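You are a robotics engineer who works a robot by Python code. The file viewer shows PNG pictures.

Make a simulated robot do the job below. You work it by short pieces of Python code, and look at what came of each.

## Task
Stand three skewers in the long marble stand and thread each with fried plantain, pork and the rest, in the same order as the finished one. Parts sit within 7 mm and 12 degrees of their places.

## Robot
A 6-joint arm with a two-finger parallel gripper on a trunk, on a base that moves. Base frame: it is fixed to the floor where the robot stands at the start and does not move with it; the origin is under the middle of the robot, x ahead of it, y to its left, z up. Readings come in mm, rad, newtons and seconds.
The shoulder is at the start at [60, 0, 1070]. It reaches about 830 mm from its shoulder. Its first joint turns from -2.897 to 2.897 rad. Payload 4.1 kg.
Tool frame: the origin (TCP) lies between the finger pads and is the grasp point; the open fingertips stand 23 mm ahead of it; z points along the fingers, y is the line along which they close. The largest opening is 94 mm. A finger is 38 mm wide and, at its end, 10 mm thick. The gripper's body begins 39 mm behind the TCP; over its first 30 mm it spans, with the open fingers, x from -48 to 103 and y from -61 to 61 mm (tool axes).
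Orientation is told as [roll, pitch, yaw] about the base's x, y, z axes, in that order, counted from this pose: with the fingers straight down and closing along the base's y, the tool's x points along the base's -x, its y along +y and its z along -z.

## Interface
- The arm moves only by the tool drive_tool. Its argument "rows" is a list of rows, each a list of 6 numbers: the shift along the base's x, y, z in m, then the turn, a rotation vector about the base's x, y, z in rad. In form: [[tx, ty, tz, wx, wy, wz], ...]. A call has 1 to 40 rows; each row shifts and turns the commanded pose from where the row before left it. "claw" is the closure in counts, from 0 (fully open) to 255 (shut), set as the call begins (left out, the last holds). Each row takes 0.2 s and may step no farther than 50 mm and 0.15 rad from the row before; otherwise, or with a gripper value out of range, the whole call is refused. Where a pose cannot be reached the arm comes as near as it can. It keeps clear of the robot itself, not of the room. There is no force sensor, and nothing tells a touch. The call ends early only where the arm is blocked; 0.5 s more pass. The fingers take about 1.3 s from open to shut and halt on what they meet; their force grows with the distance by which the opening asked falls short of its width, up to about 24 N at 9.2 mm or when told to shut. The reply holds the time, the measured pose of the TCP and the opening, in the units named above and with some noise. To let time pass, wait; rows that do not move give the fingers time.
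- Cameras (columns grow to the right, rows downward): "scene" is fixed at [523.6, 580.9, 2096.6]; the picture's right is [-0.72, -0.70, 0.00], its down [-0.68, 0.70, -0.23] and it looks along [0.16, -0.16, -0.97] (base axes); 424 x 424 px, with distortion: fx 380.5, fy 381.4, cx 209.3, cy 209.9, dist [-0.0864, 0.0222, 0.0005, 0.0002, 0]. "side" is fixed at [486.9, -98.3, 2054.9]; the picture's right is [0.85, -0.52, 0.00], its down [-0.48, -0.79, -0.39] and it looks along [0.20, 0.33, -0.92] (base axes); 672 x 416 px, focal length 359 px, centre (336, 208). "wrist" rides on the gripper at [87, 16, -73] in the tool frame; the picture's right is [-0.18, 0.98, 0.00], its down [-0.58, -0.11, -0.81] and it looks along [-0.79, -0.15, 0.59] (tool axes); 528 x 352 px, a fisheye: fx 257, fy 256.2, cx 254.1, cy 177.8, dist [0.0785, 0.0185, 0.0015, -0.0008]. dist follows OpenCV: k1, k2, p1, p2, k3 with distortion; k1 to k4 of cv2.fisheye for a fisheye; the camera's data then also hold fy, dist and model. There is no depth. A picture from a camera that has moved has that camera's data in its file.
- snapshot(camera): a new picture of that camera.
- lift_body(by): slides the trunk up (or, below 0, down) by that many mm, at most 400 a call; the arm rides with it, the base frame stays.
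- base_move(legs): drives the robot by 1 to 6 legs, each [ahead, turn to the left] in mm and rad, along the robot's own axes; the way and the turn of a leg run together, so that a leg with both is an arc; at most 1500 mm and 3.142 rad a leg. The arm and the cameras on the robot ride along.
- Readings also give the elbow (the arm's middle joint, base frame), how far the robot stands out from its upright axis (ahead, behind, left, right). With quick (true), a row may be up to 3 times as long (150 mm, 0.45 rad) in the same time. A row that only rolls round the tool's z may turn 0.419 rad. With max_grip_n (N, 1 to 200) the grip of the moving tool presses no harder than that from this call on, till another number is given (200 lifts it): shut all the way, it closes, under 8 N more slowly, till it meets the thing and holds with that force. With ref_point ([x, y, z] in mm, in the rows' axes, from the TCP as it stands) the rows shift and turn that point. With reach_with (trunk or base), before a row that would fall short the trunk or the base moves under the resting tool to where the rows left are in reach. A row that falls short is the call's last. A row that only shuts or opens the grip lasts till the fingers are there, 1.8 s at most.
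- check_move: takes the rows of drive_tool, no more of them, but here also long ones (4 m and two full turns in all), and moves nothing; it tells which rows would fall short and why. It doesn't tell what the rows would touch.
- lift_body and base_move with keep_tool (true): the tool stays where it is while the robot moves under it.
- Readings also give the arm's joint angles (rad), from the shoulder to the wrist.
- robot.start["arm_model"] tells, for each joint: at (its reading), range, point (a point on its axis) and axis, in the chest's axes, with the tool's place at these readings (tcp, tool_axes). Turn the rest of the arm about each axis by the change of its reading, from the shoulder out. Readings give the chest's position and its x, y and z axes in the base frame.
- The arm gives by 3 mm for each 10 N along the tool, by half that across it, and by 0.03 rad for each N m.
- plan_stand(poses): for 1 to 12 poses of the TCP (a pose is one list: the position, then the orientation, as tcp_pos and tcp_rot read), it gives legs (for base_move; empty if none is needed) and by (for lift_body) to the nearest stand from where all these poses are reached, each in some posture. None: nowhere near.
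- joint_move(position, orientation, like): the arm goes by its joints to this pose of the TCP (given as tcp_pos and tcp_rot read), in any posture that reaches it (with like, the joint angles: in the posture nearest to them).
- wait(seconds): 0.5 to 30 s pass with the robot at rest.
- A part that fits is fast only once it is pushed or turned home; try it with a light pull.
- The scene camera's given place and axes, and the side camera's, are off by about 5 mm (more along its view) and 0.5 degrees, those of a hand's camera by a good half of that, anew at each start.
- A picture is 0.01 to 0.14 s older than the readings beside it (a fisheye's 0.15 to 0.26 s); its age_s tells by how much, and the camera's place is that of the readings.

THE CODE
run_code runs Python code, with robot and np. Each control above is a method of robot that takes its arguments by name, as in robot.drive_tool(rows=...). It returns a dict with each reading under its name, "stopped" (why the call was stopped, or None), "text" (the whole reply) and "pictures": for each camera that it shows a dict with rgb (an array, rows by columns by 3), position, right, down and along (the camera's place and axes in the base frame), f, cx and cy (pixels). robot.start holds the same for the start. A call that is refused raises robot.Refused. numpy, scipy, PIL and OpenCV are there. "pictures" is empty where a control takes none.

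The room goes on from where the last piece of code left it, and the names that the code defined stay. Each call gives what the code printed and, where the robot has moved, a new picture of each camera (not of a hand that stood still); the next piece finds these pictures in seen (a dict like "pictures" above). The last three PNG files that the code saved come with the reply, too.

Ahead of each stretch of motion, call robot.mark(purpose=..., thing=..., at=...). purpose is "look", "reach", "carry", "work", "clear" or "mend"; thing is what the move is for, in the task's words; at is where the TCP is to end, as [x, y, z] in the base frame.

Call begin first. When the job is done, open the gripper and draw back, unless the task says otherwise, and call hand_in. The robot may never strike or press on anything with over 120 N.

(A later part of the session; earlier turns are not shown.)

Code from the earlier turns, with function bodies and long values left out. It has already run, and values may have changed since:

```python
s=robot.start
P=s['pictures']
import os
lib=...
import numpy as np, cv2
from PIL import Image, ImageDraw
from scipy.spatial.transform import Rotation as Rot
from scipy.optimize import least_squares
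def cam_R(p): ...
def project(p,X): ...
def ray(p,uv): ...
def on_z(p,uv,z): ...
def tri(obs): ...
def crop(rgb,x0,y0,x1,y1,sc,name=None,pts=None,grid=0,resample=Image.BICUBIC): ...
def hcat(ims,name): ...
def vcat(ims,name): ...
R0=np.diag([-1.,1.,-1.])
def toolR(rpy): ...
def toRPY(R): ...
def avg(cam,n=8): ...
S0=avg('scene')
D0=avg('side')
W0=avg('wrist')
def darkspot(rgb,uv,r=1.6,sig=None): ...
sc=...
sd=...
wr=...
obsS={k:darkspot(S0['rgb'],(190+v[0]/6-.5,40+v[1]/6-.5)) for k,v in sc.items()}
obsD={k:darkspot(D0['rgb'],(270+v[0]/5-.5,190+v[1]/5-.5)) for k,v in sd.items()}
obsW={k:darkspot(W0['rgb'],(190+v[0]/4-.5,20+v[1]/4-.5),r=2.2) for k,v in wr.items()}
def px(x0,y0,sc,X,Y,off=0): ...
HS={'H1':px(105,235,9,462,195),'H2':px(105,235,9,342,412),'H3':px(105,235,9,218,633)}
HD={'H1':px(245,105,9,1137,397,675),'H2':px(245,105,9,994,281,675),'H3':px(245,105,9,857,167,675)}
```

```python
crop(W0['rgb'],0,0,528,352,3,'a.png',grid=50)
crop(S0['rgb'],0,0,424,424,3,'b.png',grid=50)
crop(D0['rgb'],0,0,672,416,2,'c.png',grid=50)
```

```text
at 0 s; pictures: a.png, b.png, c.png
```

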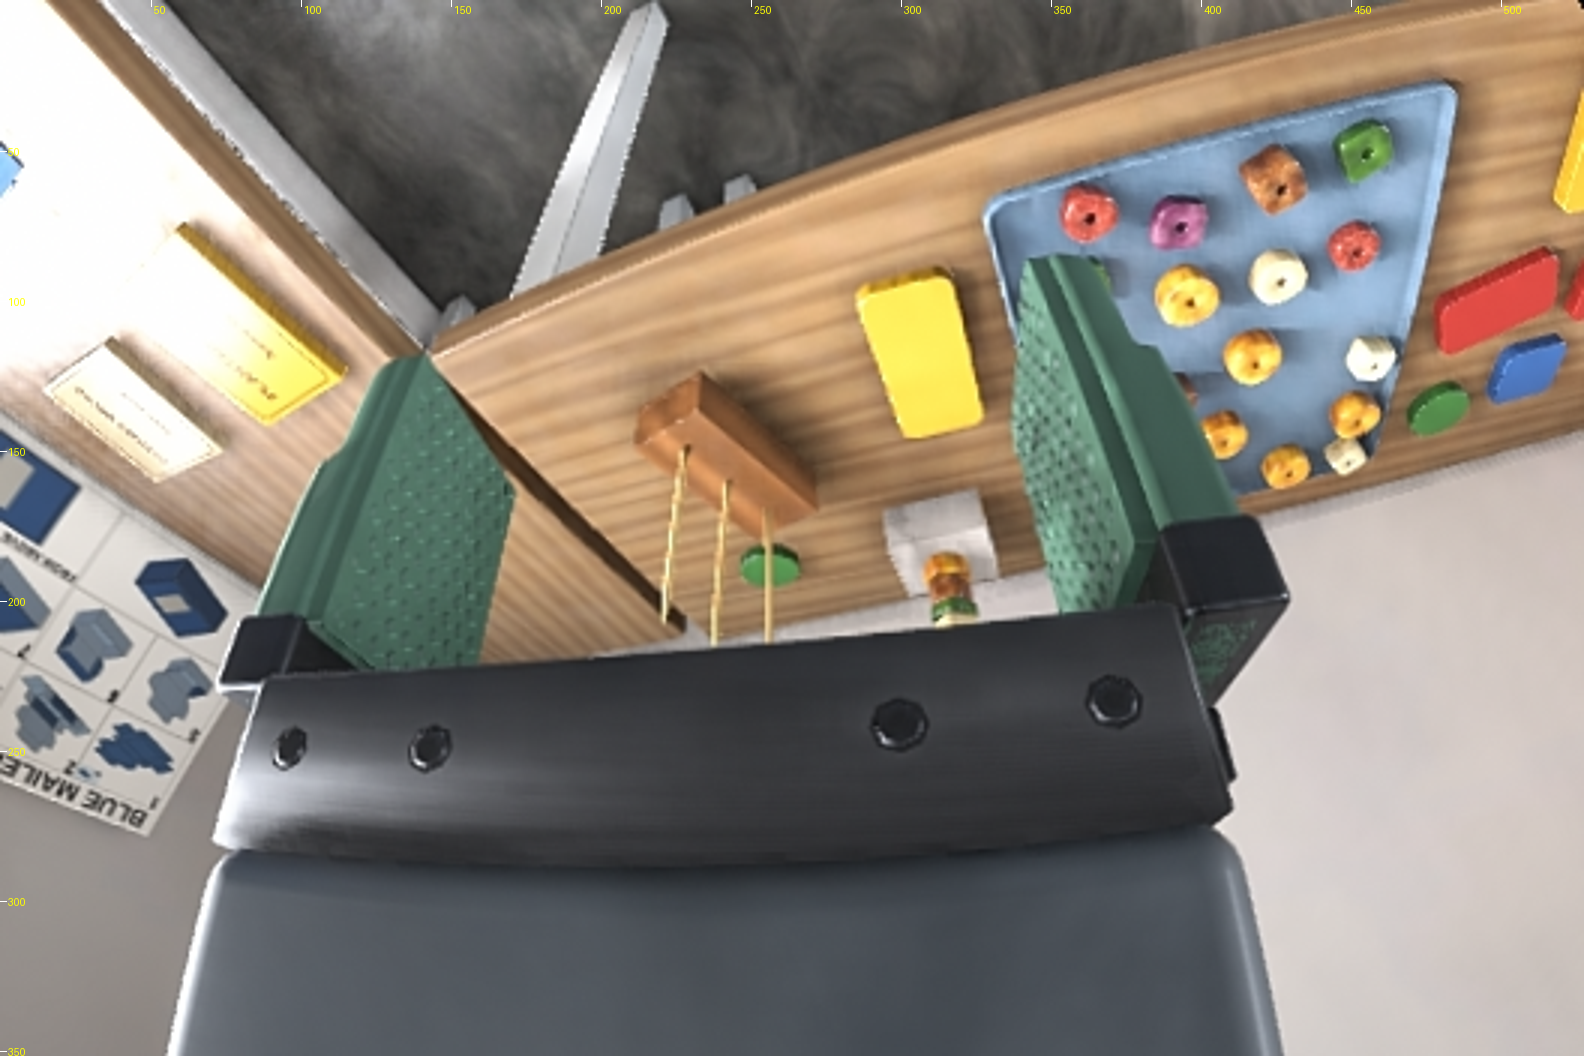

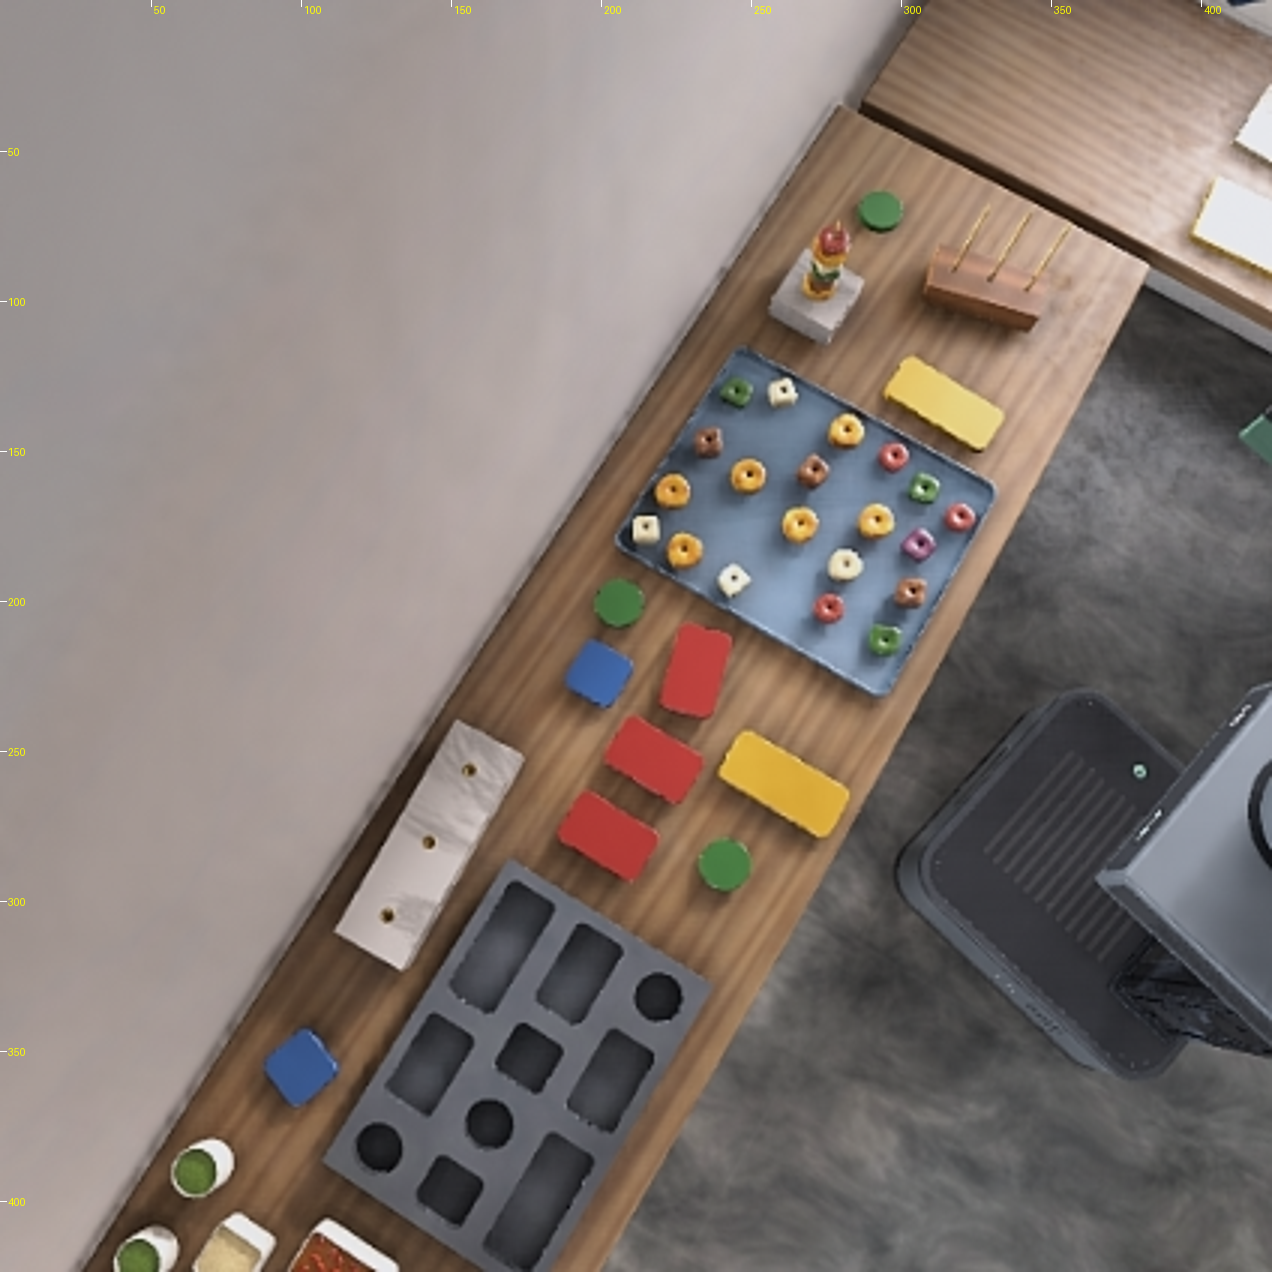

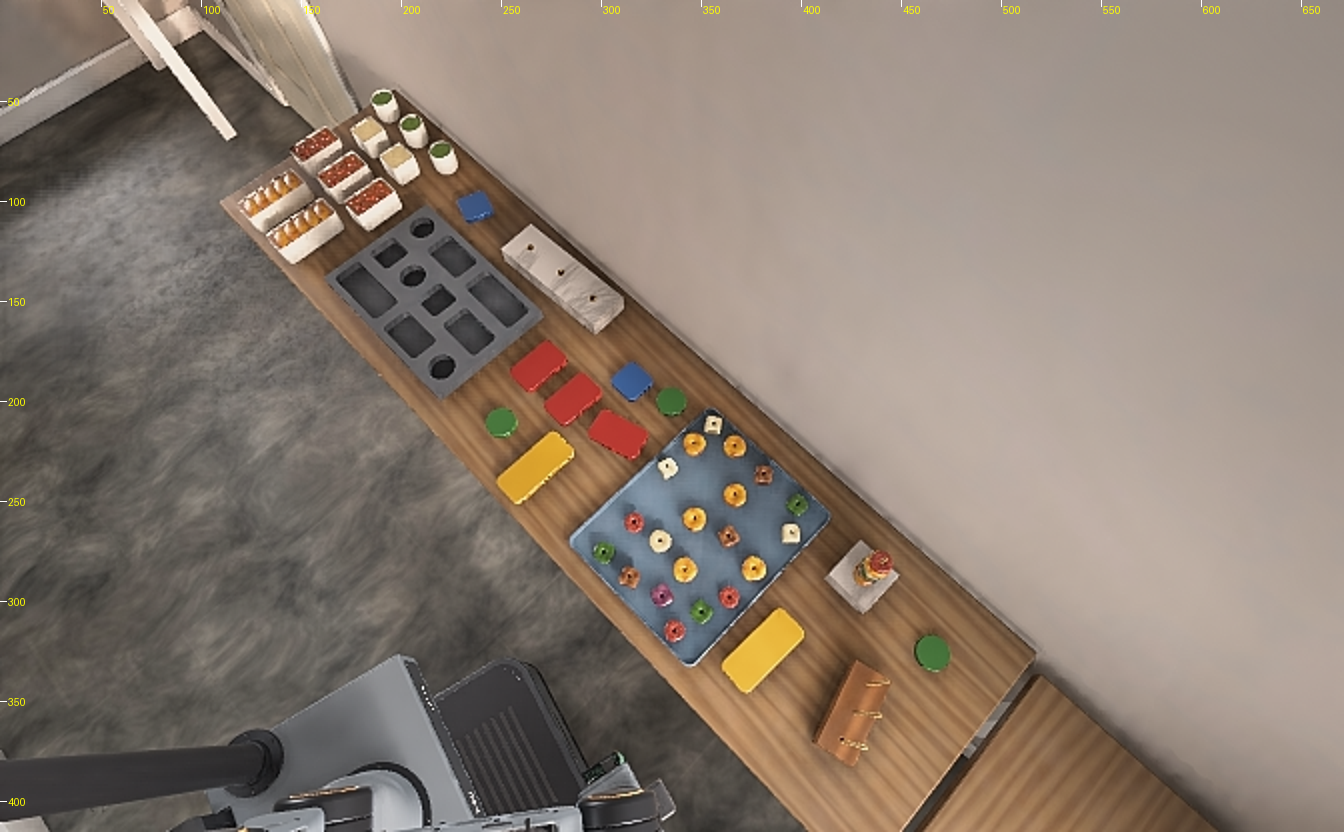

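```python
lib2=r'''
def adj(p,d):
    q=dict(p); R=cam_R(p); dR=Rot.from_rotvec(d[3:6]).as_matrix()
    Rn=dR@R
    q['position']=np.asarray(p['position'],float)+R.T@d[:3]; q['right'],q['down'],q['along']=Rn
    return q
'''
open('lib.py','a').write(lib2); exec(lib2)
OBS={}
def add(k,view,uv,sig=0.3): OBS.setdefault(k,{})[view]=(np.array(uv,float),sig)
for k in obsS: add(k,'S0',obsS[k],.25); add(k,'D0',obsD[k],.25)
for k in obsW: add(k,'W0',obsW[k],.3)
for k in HS: add(k,'S0',HS[k],.25); add(k,'D0',HD[k],.25)
for n,a,b in [('c1',(425,43),(1275,397)),('c3',(262,797),(724,175)),('c4',(57,680),(860,60))]:
    add(n,'S0',px(105,235,9,*a),.6); add(n,'D0',px(245,105,9,*b,675),.6)
for n,a,b,c in [('K1b',(180,300),(982,172),(443,478)),('K2b',(300,332),(920,310),(340,405)),('K3b',(423,365),(860,446),(230,318)),('K1t',(299,82),(1102,160),None),('K2t',(437,108),(1060,330),None),('K3t',(573,143),(990,492),(170,785))]:
    add(n,'S0',px(300,60,10,*a),.7); add(n,'D0',px(400,325,10,*b,650),.7)
    if c: add(n,'W0',px(200,110,8,*c),.7)
VIEWS={'S0':('S',S0),'D0':('D',D0),'W0':('W',W0)}
def bundle(OBS,VIEWS,verbose=True,zpri={},pose_sig=(0.5,0.002),x0=None):
    names=[k for k in OBS if len([v for v in OBS[k] if v in VIEWS])>=2 or k in zpri]
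    wv=[v for v in VIEWS if VIEWS[v][0]=='W']
    X0=[]
    for k in names:
        o=[(VIEWS[v][1],OBS[k][v][0]) for v in OBS[k] if v in VIEWS]
        X0.append(tri(o)[0] if len(o)>=2 else on_z(o[0][0],o[0][1],zpri[k][0])[0])
    nc=18+6*len(wv)
    byview={v:[i for i,k in enumerate(names) if v in OBS[k]] for v in VIEWS}
    UV={v:np.array([OBS[names[i]][v][0] for i in byview[v]]) for v in VIEWS}
    SG={v:np.array([OBS[names[i]][v][1] for i in byview[v]]) for v in VIEWS}
    sig=np.r_[[4,4,7],[.007]*3,[4,4,7],[.007]*3,[2.2,2.2,4],[.004]*3,([pose_sig[0]]*3+[pose_sig[1]]*3)*len(wv)]
    def cams(x):
        c={}
        for v,(t,p) in VIEWS.items():
            d={'S':x[:6],'D':x[6:12],'W':x[12:18]}[t]
            if t=='W': j=18+6*wv.index(v); d=d+x[j:j+6]
            c[v]=adj(p,d)
        return c
    def res(y):
        x=y[:nc]*sig; X=y[nc:].reshape(-1,3); c=cams(x); r=[y[:nc]]
        for v in VIEWS:
            if len(byview[v]): r.append(((project(c[v],X[byview[v]])-UV[v])/SG[v][:,None]).ravel())
        r.append(np.array([(X[names.index(k),2]-z)/s for k,(z,s) in zpri.items() if k in names]))
        return np.concatenate(r)
    o=least_squares(res,np.r_[np.zeros(nc),np.ravel(X0)],loss='soft_l1',f_scale=2.0)
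    x=o.x[:nc]*sig; X=o.x[nc:].reshape(-1,3); c=cams(x)
    cov=np.linalg.inv(o.jac.T@o.jac); sd=np.sqrt(np.diag(cov))
    if verbose:
        for n,j in (('S',0),('D',6),('W',12)): print(n,x[j:j+3],np.degrees(x[j+3:j+6]),'+-',(sd[:nc]*sig)[j:j+3],np.degrees((sd[:nc]*sig)[j+3:j+6]))
        for v in VIEWS:
            if len(byview[v]):
                e=project(c[v],X[byview[v]])-UV[v]; j=np.argmax(np.hypot(*e.T)); t=''
                if v in wv: jj=18+6*wv.index(v); t=f'{x[jj:jj+3]} {np.degrees(x[jj+3:jj+6])}'
                print(v,len(e),'rms',np.sqrt((e**2).mean()).round(2),'worst',names[byview[v][j]],e[j],t)
    return dict(zip(names,X)),c,x,dict(zip(names,sd[nc:].reshape(-1,3)))
PT,C,xc,SD=bundle(OBS,VIEWS)
for k in PT: print(k,PT[k],SD[k])
S,D,W=C['S0'],C['D0'],C['W0']
def p3(x,y): return (x/3-.5,y/3-.5)
def p2(x,y): return (x/2-.5,y/2-.5)
print('corner back right',tri([(S,p3(838,104)),(D,p2(1036,655))]))
print('corner front right',tri([(S,p3(1148,262)),(W,p3(430,356))]))
for z in (850,):
    print('front edge S',on_z(S,[p3(1148,262),p3(918,690),p3(765,965),p3(602,1268)],z))
    print('front edge D',on_z(D,[p2(221,202),p2(806,830)],z))
    print('back edge S',on_z(S,[p3(838,104),p3(432,718),p3(85,1268)],z))
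    print('back edge D',on_z(D,[p2(395,90),p2(1036,655)],z))
print('legs on floor',on_z(W,[p3(655,3),p3(677,197),p3(740,177),p3(460,298)],0))
print('chest corner',tri([(S,p3(1097,877)),(D,p2(402,656))]),on_z(S,[p3(1097,877),p3(1255,685)],900))
print('base',on_z(S,[p3(897,880),p3(1075,690),p3(1110,1075)],200))
```

```text
S [-0.26 -2.41  0.94] [-0.8  -0.18  0.27] +- [3.69 3.91 5.48] [0.23 0.22 0.22]
D [ 0.17  1.43 -5.07] [ 0.24 -0.33 -0.37] +- [3.6  3.61 4.32] [0.21 0.23 0.21]
W [ 0.92 -0.55 -0.59] [-0.06 -0.23  0.02] +- [2.17 2.18 3.5 ] [0.22 0.22 0.2 ]
S0 32 rms 0.11 worst K3t [ 0.07 -0.6 ] 
D0 32 rms 0.13 worst K3t [-0.31 -0.32] 
W0 17 rms 0.11 worst K2b [ 0.32 -0.12] [ 0.05 -0.03 -0.01] [-0.02 -0.05  0.01]
G1 [843.9   65.56 874.29] [4.87 3.49 5.29]
W1 [804.11  30.23 882.1 ] [4.69 3.38 5.25]
P1 [821.66 138.37 887.54] [4.76 3.5  5.15]
O1 [717.55  14.75 881.62] [4.36 3.23 5.21]
R1 [658.16  -2.73 877.98] [4.17 3.15 5.25]
P2 [710.49  80.37 889.61] [4.31 3.24 5.09]
O2 [761.33 134.89 880.96] [4.54 3.37 4.9 ]
O3 [809.47 208.91 881.98] [4.77 3.59 5.03]
G2 [607.85   1.9  875.57] [4.03 3.1  5.27]
R2 [555.42  -0.14 878.31] [3.87 2.94 4.72]
O4 [620.58  72.43 881.57] [4.04 3.08 4.68]
O5 [680.67 136.43 880.48] [4.25 3.25 4.77]
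W2 [801.23 262.72 883.18] [4.77 3.7  5.06]
O6 [752.52 250.82 881.54] [4.58 3.6  4.97]
X1 [566.86  57.28 876.06] [3.91 3.02 4.69]
X2 [611.6  135.53 878.29] [4.04 3.18 4.69]
W3 [689.37 238.12 883.11] [4.33 3.47 4.83]
P3 [537.75 109.64 887.4 ] [3.82 3.05 4.56]
R3 [591.45 185.34 877.6 ] [4.01 3.26 4.68]
G3 [522.47 168.72 875.2 ] [3.84 3.18 4.63]
H1 [743.16 590.51 898.1 ] [4.96 4.79 6.11]
H2 [719.08 671.86 898.75] [5.03 5.2  6.5 ]
H3 [695.66 753.25 899.73] [5.12 5.71 7.02]
c1 [792.56 562.32 894.24] [5.4  5.01 7.79]
c3 [645.44 780.08 899.22] [5.22 6.25 8.81]
c4 [723.42 803.27 898.67] [5.57 6.53 9.  ]
K1b [ 760.07 -222.66  897.52] [4.93 3.63 5.48]
K2b [ 720.48 -243.25  899.81] [4.79 3.61 5.45]
K3b [ 681.58 -263.55  900.17] [4.63 3.61 5.43]
K1t [ 757.38 -222.39 1033.15] [4.56 3.8  6.49]
K2t [ 721.23 -250.01 1030.35] [4.45 3.86 6.63]
K3t [ 680.78 -269.17 1036.31] [4.24 3.29 4.22]
corner back right (array([1031.76, -335.87,  850.28]), [2.08265689507561, 2.0826568950758735])
corner front right (array([ 602.65, -439.21,  849.56]), [2.486949329777667, 2.4869493297776537])
front edge S [[ 603.   -442.04  850.  ]
 [ 458.24  179.3   850.  ]
 [ 380.09  515.74  850.  ]
 [ 293.64  849.28  850.  ]]
front edge D [[ 212.09 1228.33  850.  ]
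 [ 571.75 -339.31  850.  ]]
back edge S [[1034.11 -336.87  850.  ]
 [ 823.09  579.85  850.  ]
 [ 666.59 1227.02  850.  ]]
back edge D [[ 643.92 1326.13  850.  ]
 [1029.61 -335.61  850.  ]]
legs on floor [[ 621.61 -366.59    0.  ]
 [ 963.65 -419.65    0.  ]
 [ 946.79 -301.59    0.  ]
 [1080.45 -911.19    0.  ]]
chest corner (array([174.77, 198.42, 854.91]), [6.8123072612829425, 6.812307261282869]) [[194.33 212.62 900.  ]
 [195.04 -70.92 900.  ]]
base [[ 239.7   233.4   200.  ]
 [ 227.47 -219.7   200.  ]
 [-215.62  224.42  200.  ]]
at 0 s; pictures: none, as the robot has not moved
```

```python
crop(S0['rgb'],290,200,424,370,7,'a.png',grid=10)
crop(D0['rgb'],80,310,350,416,5,'b.png',grid=10)
A=np.radians(13.5); N=np.array([np.cos(A),np.sin(A),0]); T=np.array([-np.sin(A),np.cos(A),0])
def nt(X): X=np.asarray(X); return np.stack([X@N,X@T,X[...,2]],-1)
def xy(n,t,z): return N*n+T*t+np.array([0,0,z])
for k in PT: print(k,nt(PT[k]))
poses=[list(PT['H3'][:2])+[1060,0,0,A],list(PT['H1'][:2])+[1060,0,0,A],list(PT['G1'][:2])+[880,0,0,A],list(PT['W1'][:2])+[880,0,0,A]]
r=robot.plan_stand(poses=[[float(a) for a in p] for p in poses]); print(r['text'])
poses.append(list(PT['K1t'][:2])+[1020,0,0,A])
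r=robot.plan_stand(poses=[[float(a) for a in p] for p in poses]); print(r['text'])
```

```text
G1 [ 835.88 -133.25  874.29]
W1 [ 788.95 -158.32  882.1 ]
P1 [831.26 -57.26 887.54]
O1 [ 701.16 -153.16  881.62]
R1 [ 639.34 -156.3   877.98]
P2 [709.62 -87.71 889.61]
O2 [771.79 -46.56 880.96]
O3 [835.87  14.17 881.98]
G2 [ 591.5  -140.05  875.57]
R2 [ 540.04 -129.8   878.31]
O4 [620.34 -74.44 881.57]
O5 [693.71 -26.24 880.48]
W2 [840.42  68.42 883.18]
O6 [790.28  68.22 881.54]
X1 [564.57 -76.63 876.06]
X2 [626.34 -10.98 878.29]
W3 [725.91  70.61 883.11]
P3 [548.49 -18.92 887.4 ]
R3 [618.38  42.15 877.6 ]
G3 [547.43  42.09 875.2 ]
H1 [860.48 400.7  898.1 ]
H2 [856.05 485.43 898.75]
H3 [852.28 570.04 899.73]
c1 [901.94 361.77 894.24]
c3 [809.72 607.85 899.22]
c4 [890.95 612.2  898.67]
K1b [ 687.09 -393.94  897.52]
K2b [ 643.79 -404.72  899.81]
K3b [ 601.22 -415.37  900.17]
K1t [ 684.54 -393.05 1033.15]
K2t [ 642.94 -411.47 1030.35]
K3t [ 599.13 -420.66 1036.31]
legs: [[0.0, 0.695], [585.8, 0.0], [0.0, -0.171]]
by: -200.0
legs: None
by: None
at 0 s; pictures: scene, wrist, side, a.png, b.png
```

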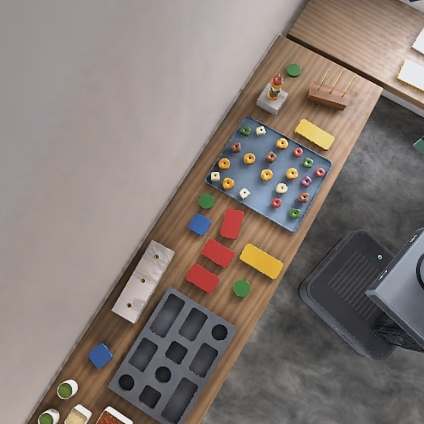

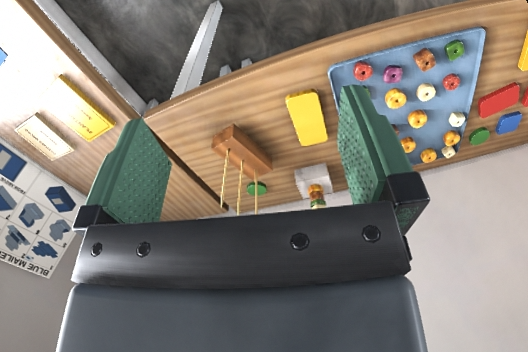

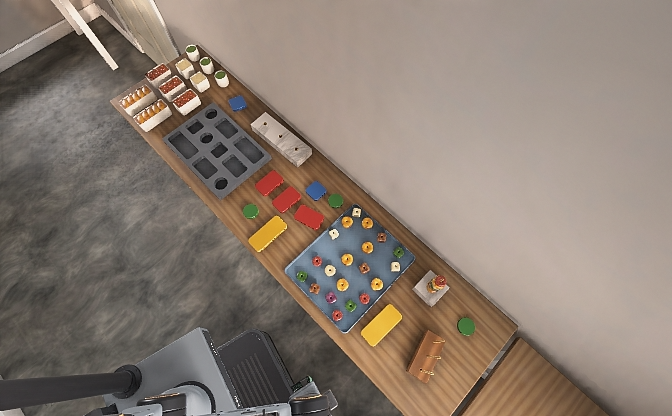

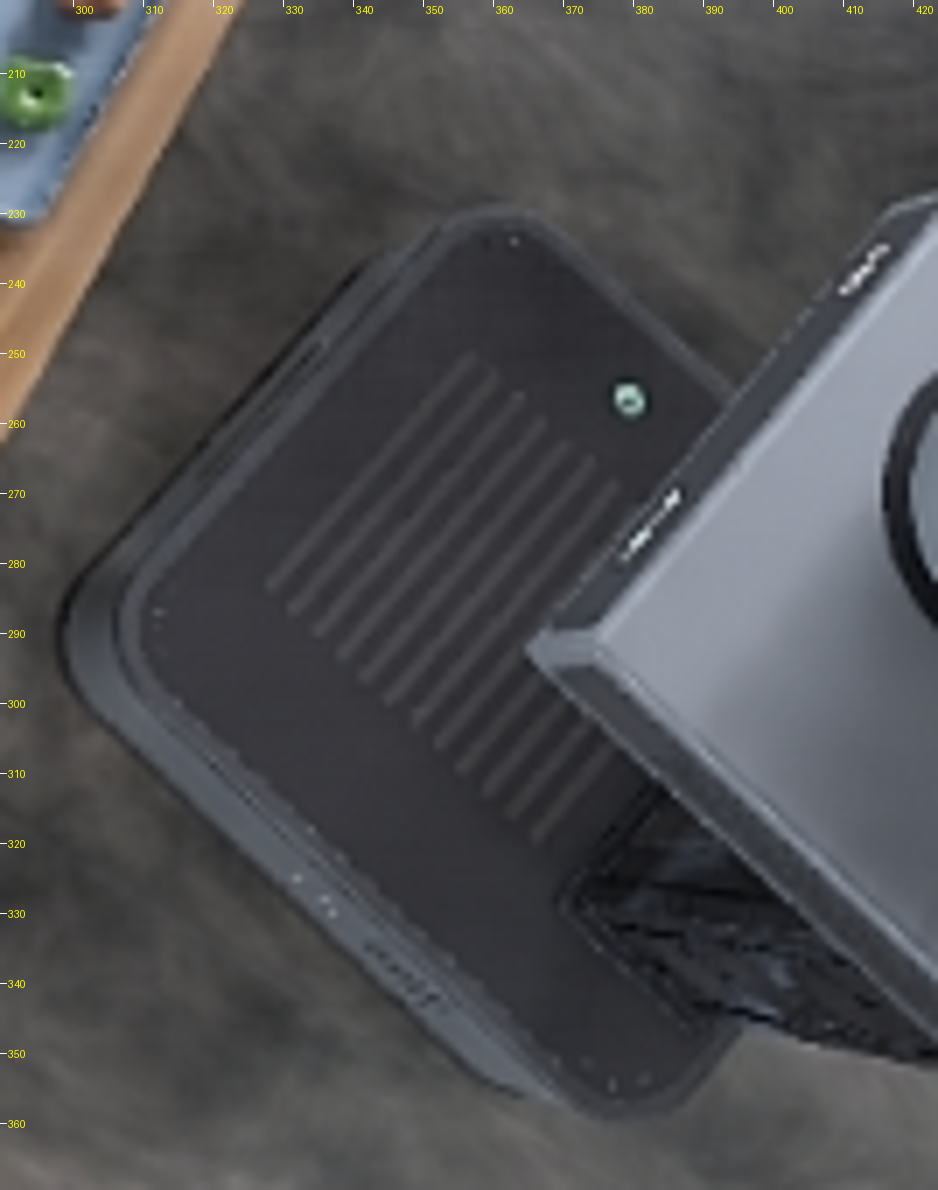

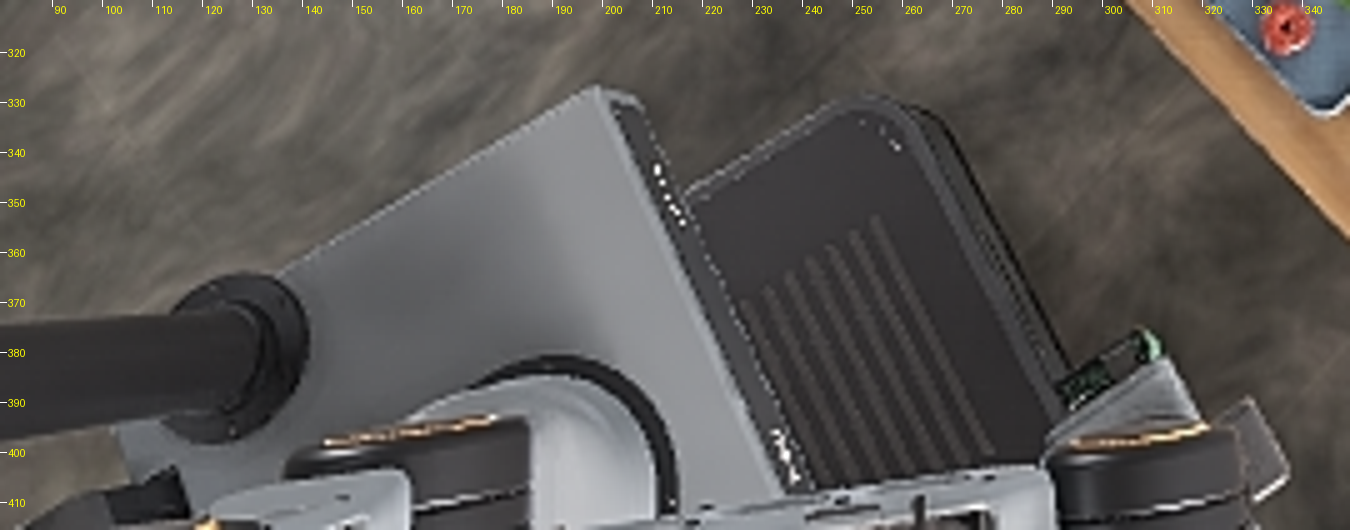

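```python
print('top corner',tri([(S,px(290,200,7,598,645)),(D,px(80,310,5,598,88))]))
print('bottom corner',tri([(S,px(290,200,7,527,650)),(D,px(80,310,5,642,105))]))
for z in (780,800,820): print(z,on_z(S,[px(290,200,7,527,650),px(290,200,7,885,210),px(290,200,7,938,1045)],z))
for z in (890,910): print(z,on_z(S,[px(290,200,7,598,645),px(290,200,7,938,215),px(290,200,7,938,975)],z), on_z(D,[px(80,310,5,598,88),px(80,310,5,785,495),px(80,310,5,235,358),px(80,310,5,115,430)],z))
print('base', tri([(S,px(290,200,7,158,612)),(D,px(80,310,5,895,145))]))
lib3=r'''
def mkarm(am):
    idx=[0,1,3,4,5,6]
    return dict(at=np.array(am['at'])[idx],rng=np.array(am['range'])[idx],pt=np.array(am['point'])[idx],ax=np.array([np.array(a)/np.linalg.norm(a) for a in np.array(am['axis'])[idx]]),tcp=np.array(am['tcp']),R=Rot.from_matrix(np.array(am['tool_axes']).T).as_matrix())
def fk(q,arm,full=False):
    R=np.eye(3); t=np.zeros(3); J=[]
    for i in range(6):
        J.append(R@arm['pt'][i]+t)
        Ri=Rot.from_rotvec(arm['ax'][i]*(q[i]-arm['at'][i])).as_matrix(); ti=arm['pt'][i]-Ri@arm['pt'][i]
        t=R@ti+t; R=R@Ri
    if full: return R@arm['tcp']+t,R@arm['R'],np.array(J)
    return R@arm['tcp']+t,R@arm['R']
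def ik(p,R,chest,head,arm,q0):
    Rc=Rot.from_euler('z',head).as_matrix(); pl=Rc.T@(np.asarray(p,float)-chest); Rl=Rc.T@R
    def f(q):
        a,b=fk(q,arm); return np.r_[a-pl,200*Rot.from_matrix(b@Rl.T).as_rotvec()]
    o=least_squares(f,np.clip(q0,arm['rng'][:,0]+1e-3,arm['rng'][:,1]-1e-3),bounds=(arm['rng'][:,0],arm['rng'][:,1]))
    return o.x,np.linalg.norm(o.fun)
def RT(yaw,tilt=0,tdir=None):
    # tool turned by yaw about z, fingers leaning by tilt toward heading tdir (default: yaw)
    if tdir is None: tdir=yaw
    return Rot.from_rotvec(tilt*np.array([np.sin(tdir),-np.cos(tdir),0])).as_matrix()@Rot.from_euler('z',yaw).as_matrix()@R0
'''
open('lib.py','a').write(lib3); exec(lib3)
ARM=mkarm(robot.start['arm_model'])
print(fk(ARM['at'],ARM,True))
print(RT(0,0.5))
```

```text
top corner (array([174.57, 191.01, 901.45]), [2.2019803325419454, 2.2019803325419693])
bottom corner (array([171.73, 188.17, 812.74]), [1.6523086924260297, 1.652308692425958])
780 [[ 160.95  178.15  780.  ]
 [ 163.36 -126.16  780.  ]
 [-108.67  182.22  780.  ]]
800 [[ 166.49  184.25  800.  ]
 [ 168.87 -115.44  800.  ]
 [ -99.03  188.26  800.  ]]
820 [[ 172.03  190.34  820.  ]
 [ 174.37 -104.73  820.  ]
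 [ -89.4   194.29  820.  ]]
890 [[168.89 187.21 890.  ]
 [173.25 -83.64 890.  ]
 [-37.1  191.75 890.  ]] [[ 173.79  193.65  890.  ]
 [ 174.76  -67.94  890.  ]
 [ -67.78  166.55  890.  ]
 [-139.35  166.89  890.  ]]
910 [[174.8  193.71 910.  ]
 [179.09 -72.65 910.  ]
 [-27.77 198.17 910.  ]] [[ 179.12  188.6   910.  ]
 [ 180.07  -68.51  910.  ]
 [ -58.32  161.97  910.  ]
 [-128.66  162.31  910.  ]]
base (array([212.3 , 165.73, 203.33]), [1.8577152586644734, 1.8577152586643781])
(array([ 399.6, -159.3,  112.6]), array([[-1.,  0.,  0.],
       [ 0.,  1., -0.],
       [-0., -0., -1.]]), array([[  60. ,    0. , -160.8],
       [  60. ,    0. ,    0.1],
       [  93.3,  -15.6,  312.2],
       [ 195.1,  -63.2,  329.2],
       [ 399.5, -158.8,  289.6],
       [ 399.5, -159. ,  219.6]]))
[[-0.88  0.    0.48]
 [ 0.    1.    0.  ]
 [-0.48  0.   -0.88]]
at 0 s; pictures: none, as the robot has not moved
```

```python
p0=np.array(robot.start['tcp_pos'])
for d,z in [(630,975),(638,975),(643,975),(648,975),(655,975),(600,800),(640,800)]:
    sh=(np.array([60+d,0,z])-p0)/1000
    r=robot.check_move(rows=[list(map(float,sh))+[0,0,0]]); print(d,z,r['text'])
for nm,z in (('H3',1065),('H3',1000),('G1',885),('W1',885)):
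    X=PT[nm].copy(); X[2]=z
    print(nm,ik(X,RT(A),xy(285,190,1155),A,ARM,ARM['at']))
```

```text
630 975 every row is in reach
638 975 every row is in reach
643 975 every row is in reach
648 975 every row is in reach
655 975 would fall short: row 1 (row 1: the arm is stretched; short by 9.0 mm and 0.0 rad; no clear posture reaches the last pose from here; it does with the base 100.0 mm ahead and 0.0 to the left; it does with the tool turned by [0.367, -0.367, 0.0] rad about the base axes; with reach_with the robot looks for a place from which the rows are in reach)
600 800 every row is in reach
640 800 every row is in reach
H3 (array([-0.64,  1.11,  0.63, -0.  ,  1.41,  0.64]), np.float64(4.415054820772841e-12))
H3 (array([-0.64,  1.17,  0.7 , -0.  ,  1.27,  0.64]), np.float64(1.1573826195646812e-13))
G1 (array([ 0.58,  1.17,  1.07, -0.  ,  0.9 , -0.58]), np.float64(6.081657087045333e-13))
W1 (array([ 0.67,  1.09,  1.23, -0.  ,  0.82, -0.67]), np.float64(2.5762778980030453e-13))
at 0 s; pictures: scene, wrist, side
```

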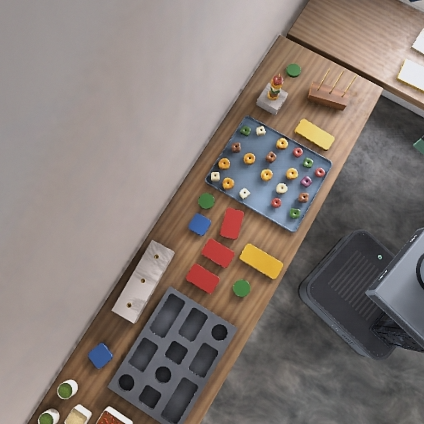

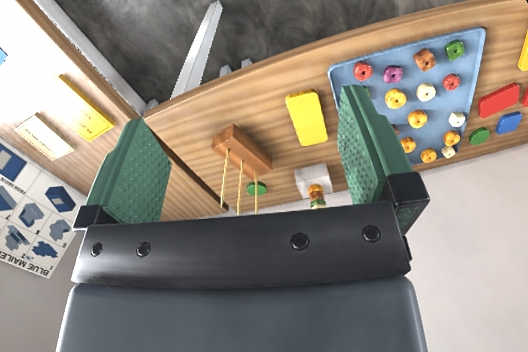

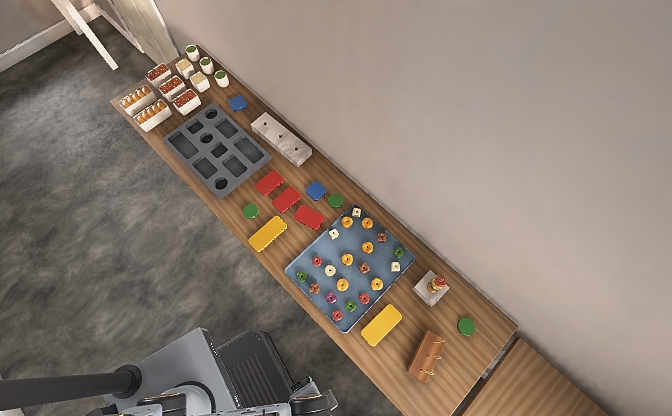

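```python
for nm,c in (('W',W),('S',S),('D',D)):
    print(nm)
    for t in (0,150,290,450):
        print(t,[tuple(np.round(project(c,xy(518,t,z))[0])) for z in (0,300,600,750)])
    print('back',[tuple(np.round(project(c,xy(850,290,z))[0])) for z in (0,300,600)])
pts=[project(W,xy(518,290,z))[0] for z in range(0,850,50)]+[project(W,xy(850,290,z))[0] for z in range(0,850,50)]
crop(W0['rgb']*1.6,200,-40,528,120,4,'a.png',pts=pts)
print(nt(on_z(D,[p2(221,202),p2(395,90),p2(1036,655)],852)))
```

```text
W
0 [(np.float64(324.0), np.float64(-44.0)), (np.float64(343.0), np.float64(-31.0)), (np.float64(376.0), np.float64(-7.0)), (np.float64(403.0), np.float64(14.0))]
150 [(np.float64(358.0), np.float64(-54.0)), (np.float64(386.0), np.float64(-43.0)), (np.float64(433.0), np.float64(-22.0)), (np.float64(469.0), np.float64(-2.0))]
290 [(np.float64(389.0), np.float64(-63.0)), (np.float64(425.0), np.float64(-53.0)), (np.float64(482.0), np.float64(-32.0)), (np.float64(524.0), np.float64(-12.0))]
450 [(np.float64(423.0), np.float64(-71.0)), (np.float64(466.0), np.float64(-61.0)), (np.float64(532.0), np.float64(-40.0)), (np.float64(578.0), np.float64(-20.0))]
back [(np.float64(398.0), np.float64(8.0)), (np.float64(428.0), np.float64(33.0)), (np.float64(469.0), np.float64(74.0))]
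S
0 [(np.float64(268.0), np.float64(245.0)), (np.float64(278.0), np.float64(236.0)), (np.float64(291.0), np.float64(223.0)), (np.float64(300.0), np.float64(215.0))]
150 [(np.float64(255.0), np.float64(269.0)), (np.float64(263.0), np.float64(263.0)), (np.float64(273.0), np.float64(255.0)), (np.float64(280.0), np.float64(250.0))]
290 [(np.float64(242.0), np.float64(291.0)), (np.float64(248.0), np.float64(289.0)), (np.float64(256.0), np.float64(286.0)), (np.float64(261.0), np.float64(284.0))]
450 [(np.float64(227.0), np.float64(317.0)), (np.float64(231.0), np.float64(320.0)), (np.float64(235.0), np.float64(323.0)), (np.float64(239.0), np.float64(325.0))]
back [(np.float64(190.0), np.float64(260.0)), (np.float64(187.0), np.float64(253.0)), (np.float64(183.0), np.float64(243.0))]
D
0 [(np.float64(316.0), np.float64(318.0)), (np.float64(313.0), np.float64(312.0)), (np.float64(309.0), np.float64(303.0)), (np.float64(306.0), np.float64(297.0))]
150 [(np.float64(298.0), np.float64(299.0)), (np.float64(292.0), np.float64(289.0)), (np.float64(284.0), np.float64(276.0)), (np.float64(278.0), np.float64(268.0))]
290 [(np.float64(281.0), np.float64(281.0)), (np.float64(273.0), np.float64(269.0)), (np.float64(261.0), np.float64(253.0)), (np.float64(254.0), np.float64(242.0))]
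450 [(np.float64(263.0), np.float64(262.0)), (np.float64(252.0), np.float64(247.0)), (np.float64(237.0), np.float64(228.0)), (np.float64(227.0), np.float64(215.0))]
back [(np.float64(322.0), np.float64(241.0)), (np.float64(321.0), np.float64(224.0)), (np.float64(318.0), np.float64(201.0))]
[[ 492.9  1142.63  852.  ]
 [ 934.9  1136.93  852.  ]
 [ 922.03 -566.11  852.  ]]
at 0 s; pictures: a.png
```

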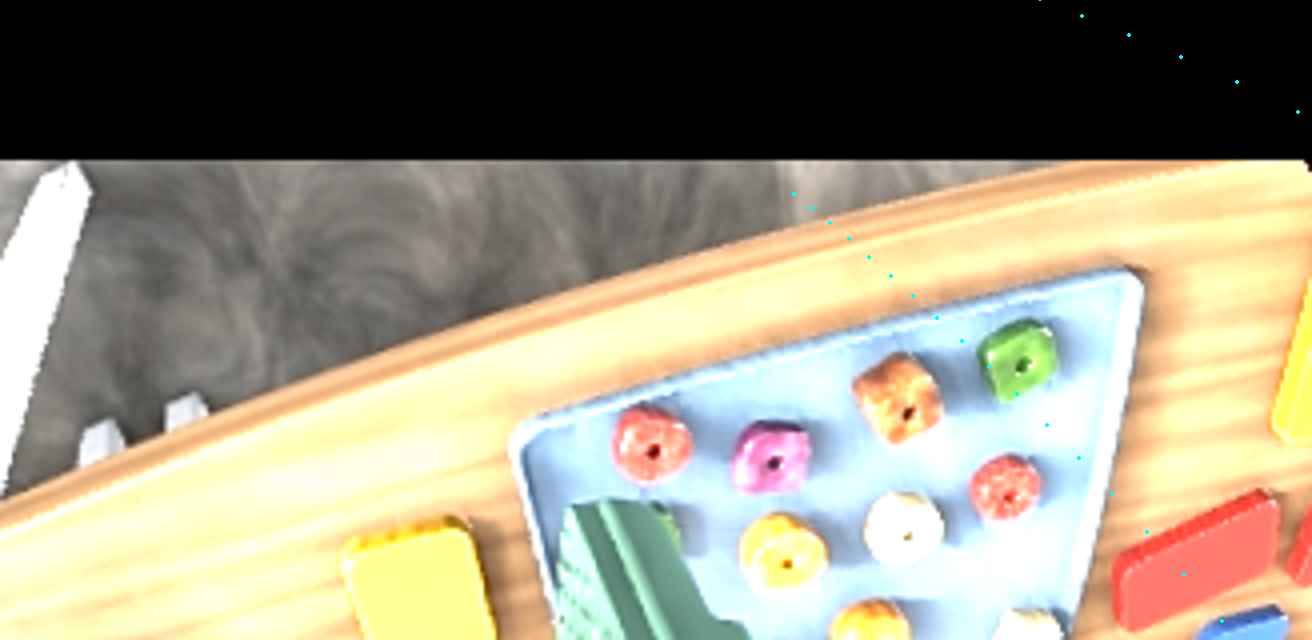

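```python
robot.mark(purpose="reach",thing="skewers in the wooden holder",at=[float(a) for a in xy(685,26,1262)])
r=robot.lift_body(by=80); print(r['text'])
ph=np.radians(64)
r=robot.base_move(legs=[[float(100*(ph+A)),float(ph+A)],[84.,0.],[float(100*ph),float(-ph)]]); print(r['text'])
b=r['robot x, y, heading']; print(nt(np.array([b[0],b[1],0])),np.degrees(b[2]))
```

```text
time_s: 1.5
tcp_pos: [399.1, -159.2, 1262.4]
tcp_rot: [-0.002, -0.002, -0.001]
finger_gap: 94.0
joint angles: [0.438, 0.002, 0.0, 1.744, -0.002, 1.396, -0.436]
elbow: [93.1, -15.7, 1462.8]
trunk travel left (down, up): [-580.0, 10.0]
robot x, y, heading: [1.6, 1.0, -0.001]
stands out: [449.0, 255.0, 279.0, 268.0]
chest position: [0.7, -0.3, 1149.9]
chest axes: [[1.0, 0.0, 0.0], [0.0, 1.0, -0.0001], [0.0, 0.0001, 1.0]]
time_s: 8.9
tcp_pos: [616.2, 180.3, 1261.7]
tcp_rot: [-0.002, 0.001, 0.242]
finger_gap: 94.0
joint angles: [0.438, 0.002, 0.0, 1.744, -0.002, 1.396, -0.436]
elbow: [284.5, 248.2, 1463.9]
trunk travel left (down, up): [-580.0, 10.0]
robot x, y, heading: [189.8, 238.6, 0.243]
stands out: [449.0, 258.0, 279.0, 268.0]
chest position: [189.3, 238.6, 1148.9]
chest axes: [[0.9704, 0.2417, -0.0001], [-0.2417, 0.9704, 0.0001], [0.0001, -0.0001, 1.0]]
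[240.26 187.7    0.  ] 13.922874421679005
at 9 s; pictures: scene, wrist, side
```

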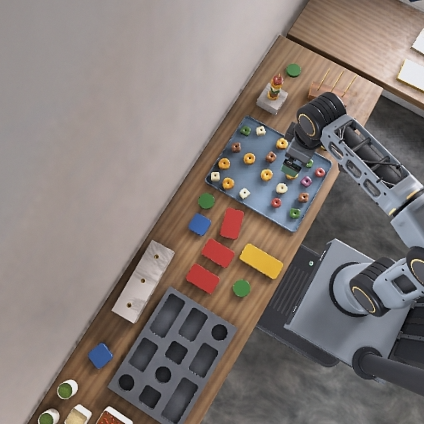

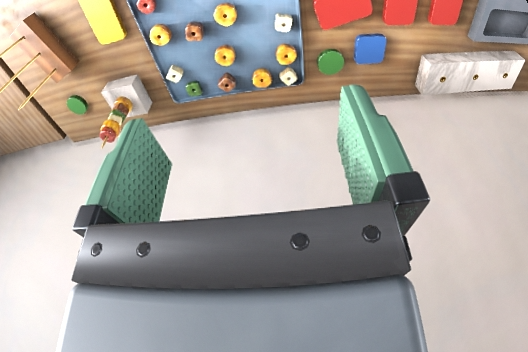

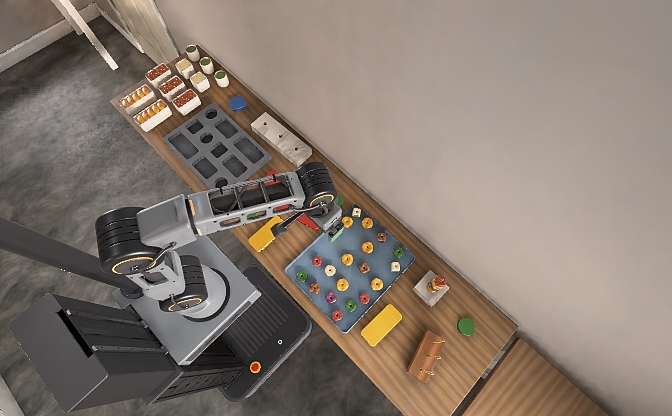

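```python
W1=avg('wrist'); S1=avg('scene',3); D1=avg('side',3)
def predict(p,names): 
    c=adj(p,xc[12:18]); return project(c,np.array([PT[k] for k in names]))
names=list(PT); pr=predict(W1,names)
crop(W1['rgb'],0,0,200,160,7,'a.png',grid=10,pts=pr)
crop(W1['rgb'],190,0,528,110,4,'b.png',grid=10,pts=pr)
hcat([crop(S1['rgb'],240,220,400,390,4,grid=10),crop(D1['rgb'],130,220,330,400,4,grid=10)],'c.png')
```

```text
at 9 s; pictures: a.png, b.png, c.png
```

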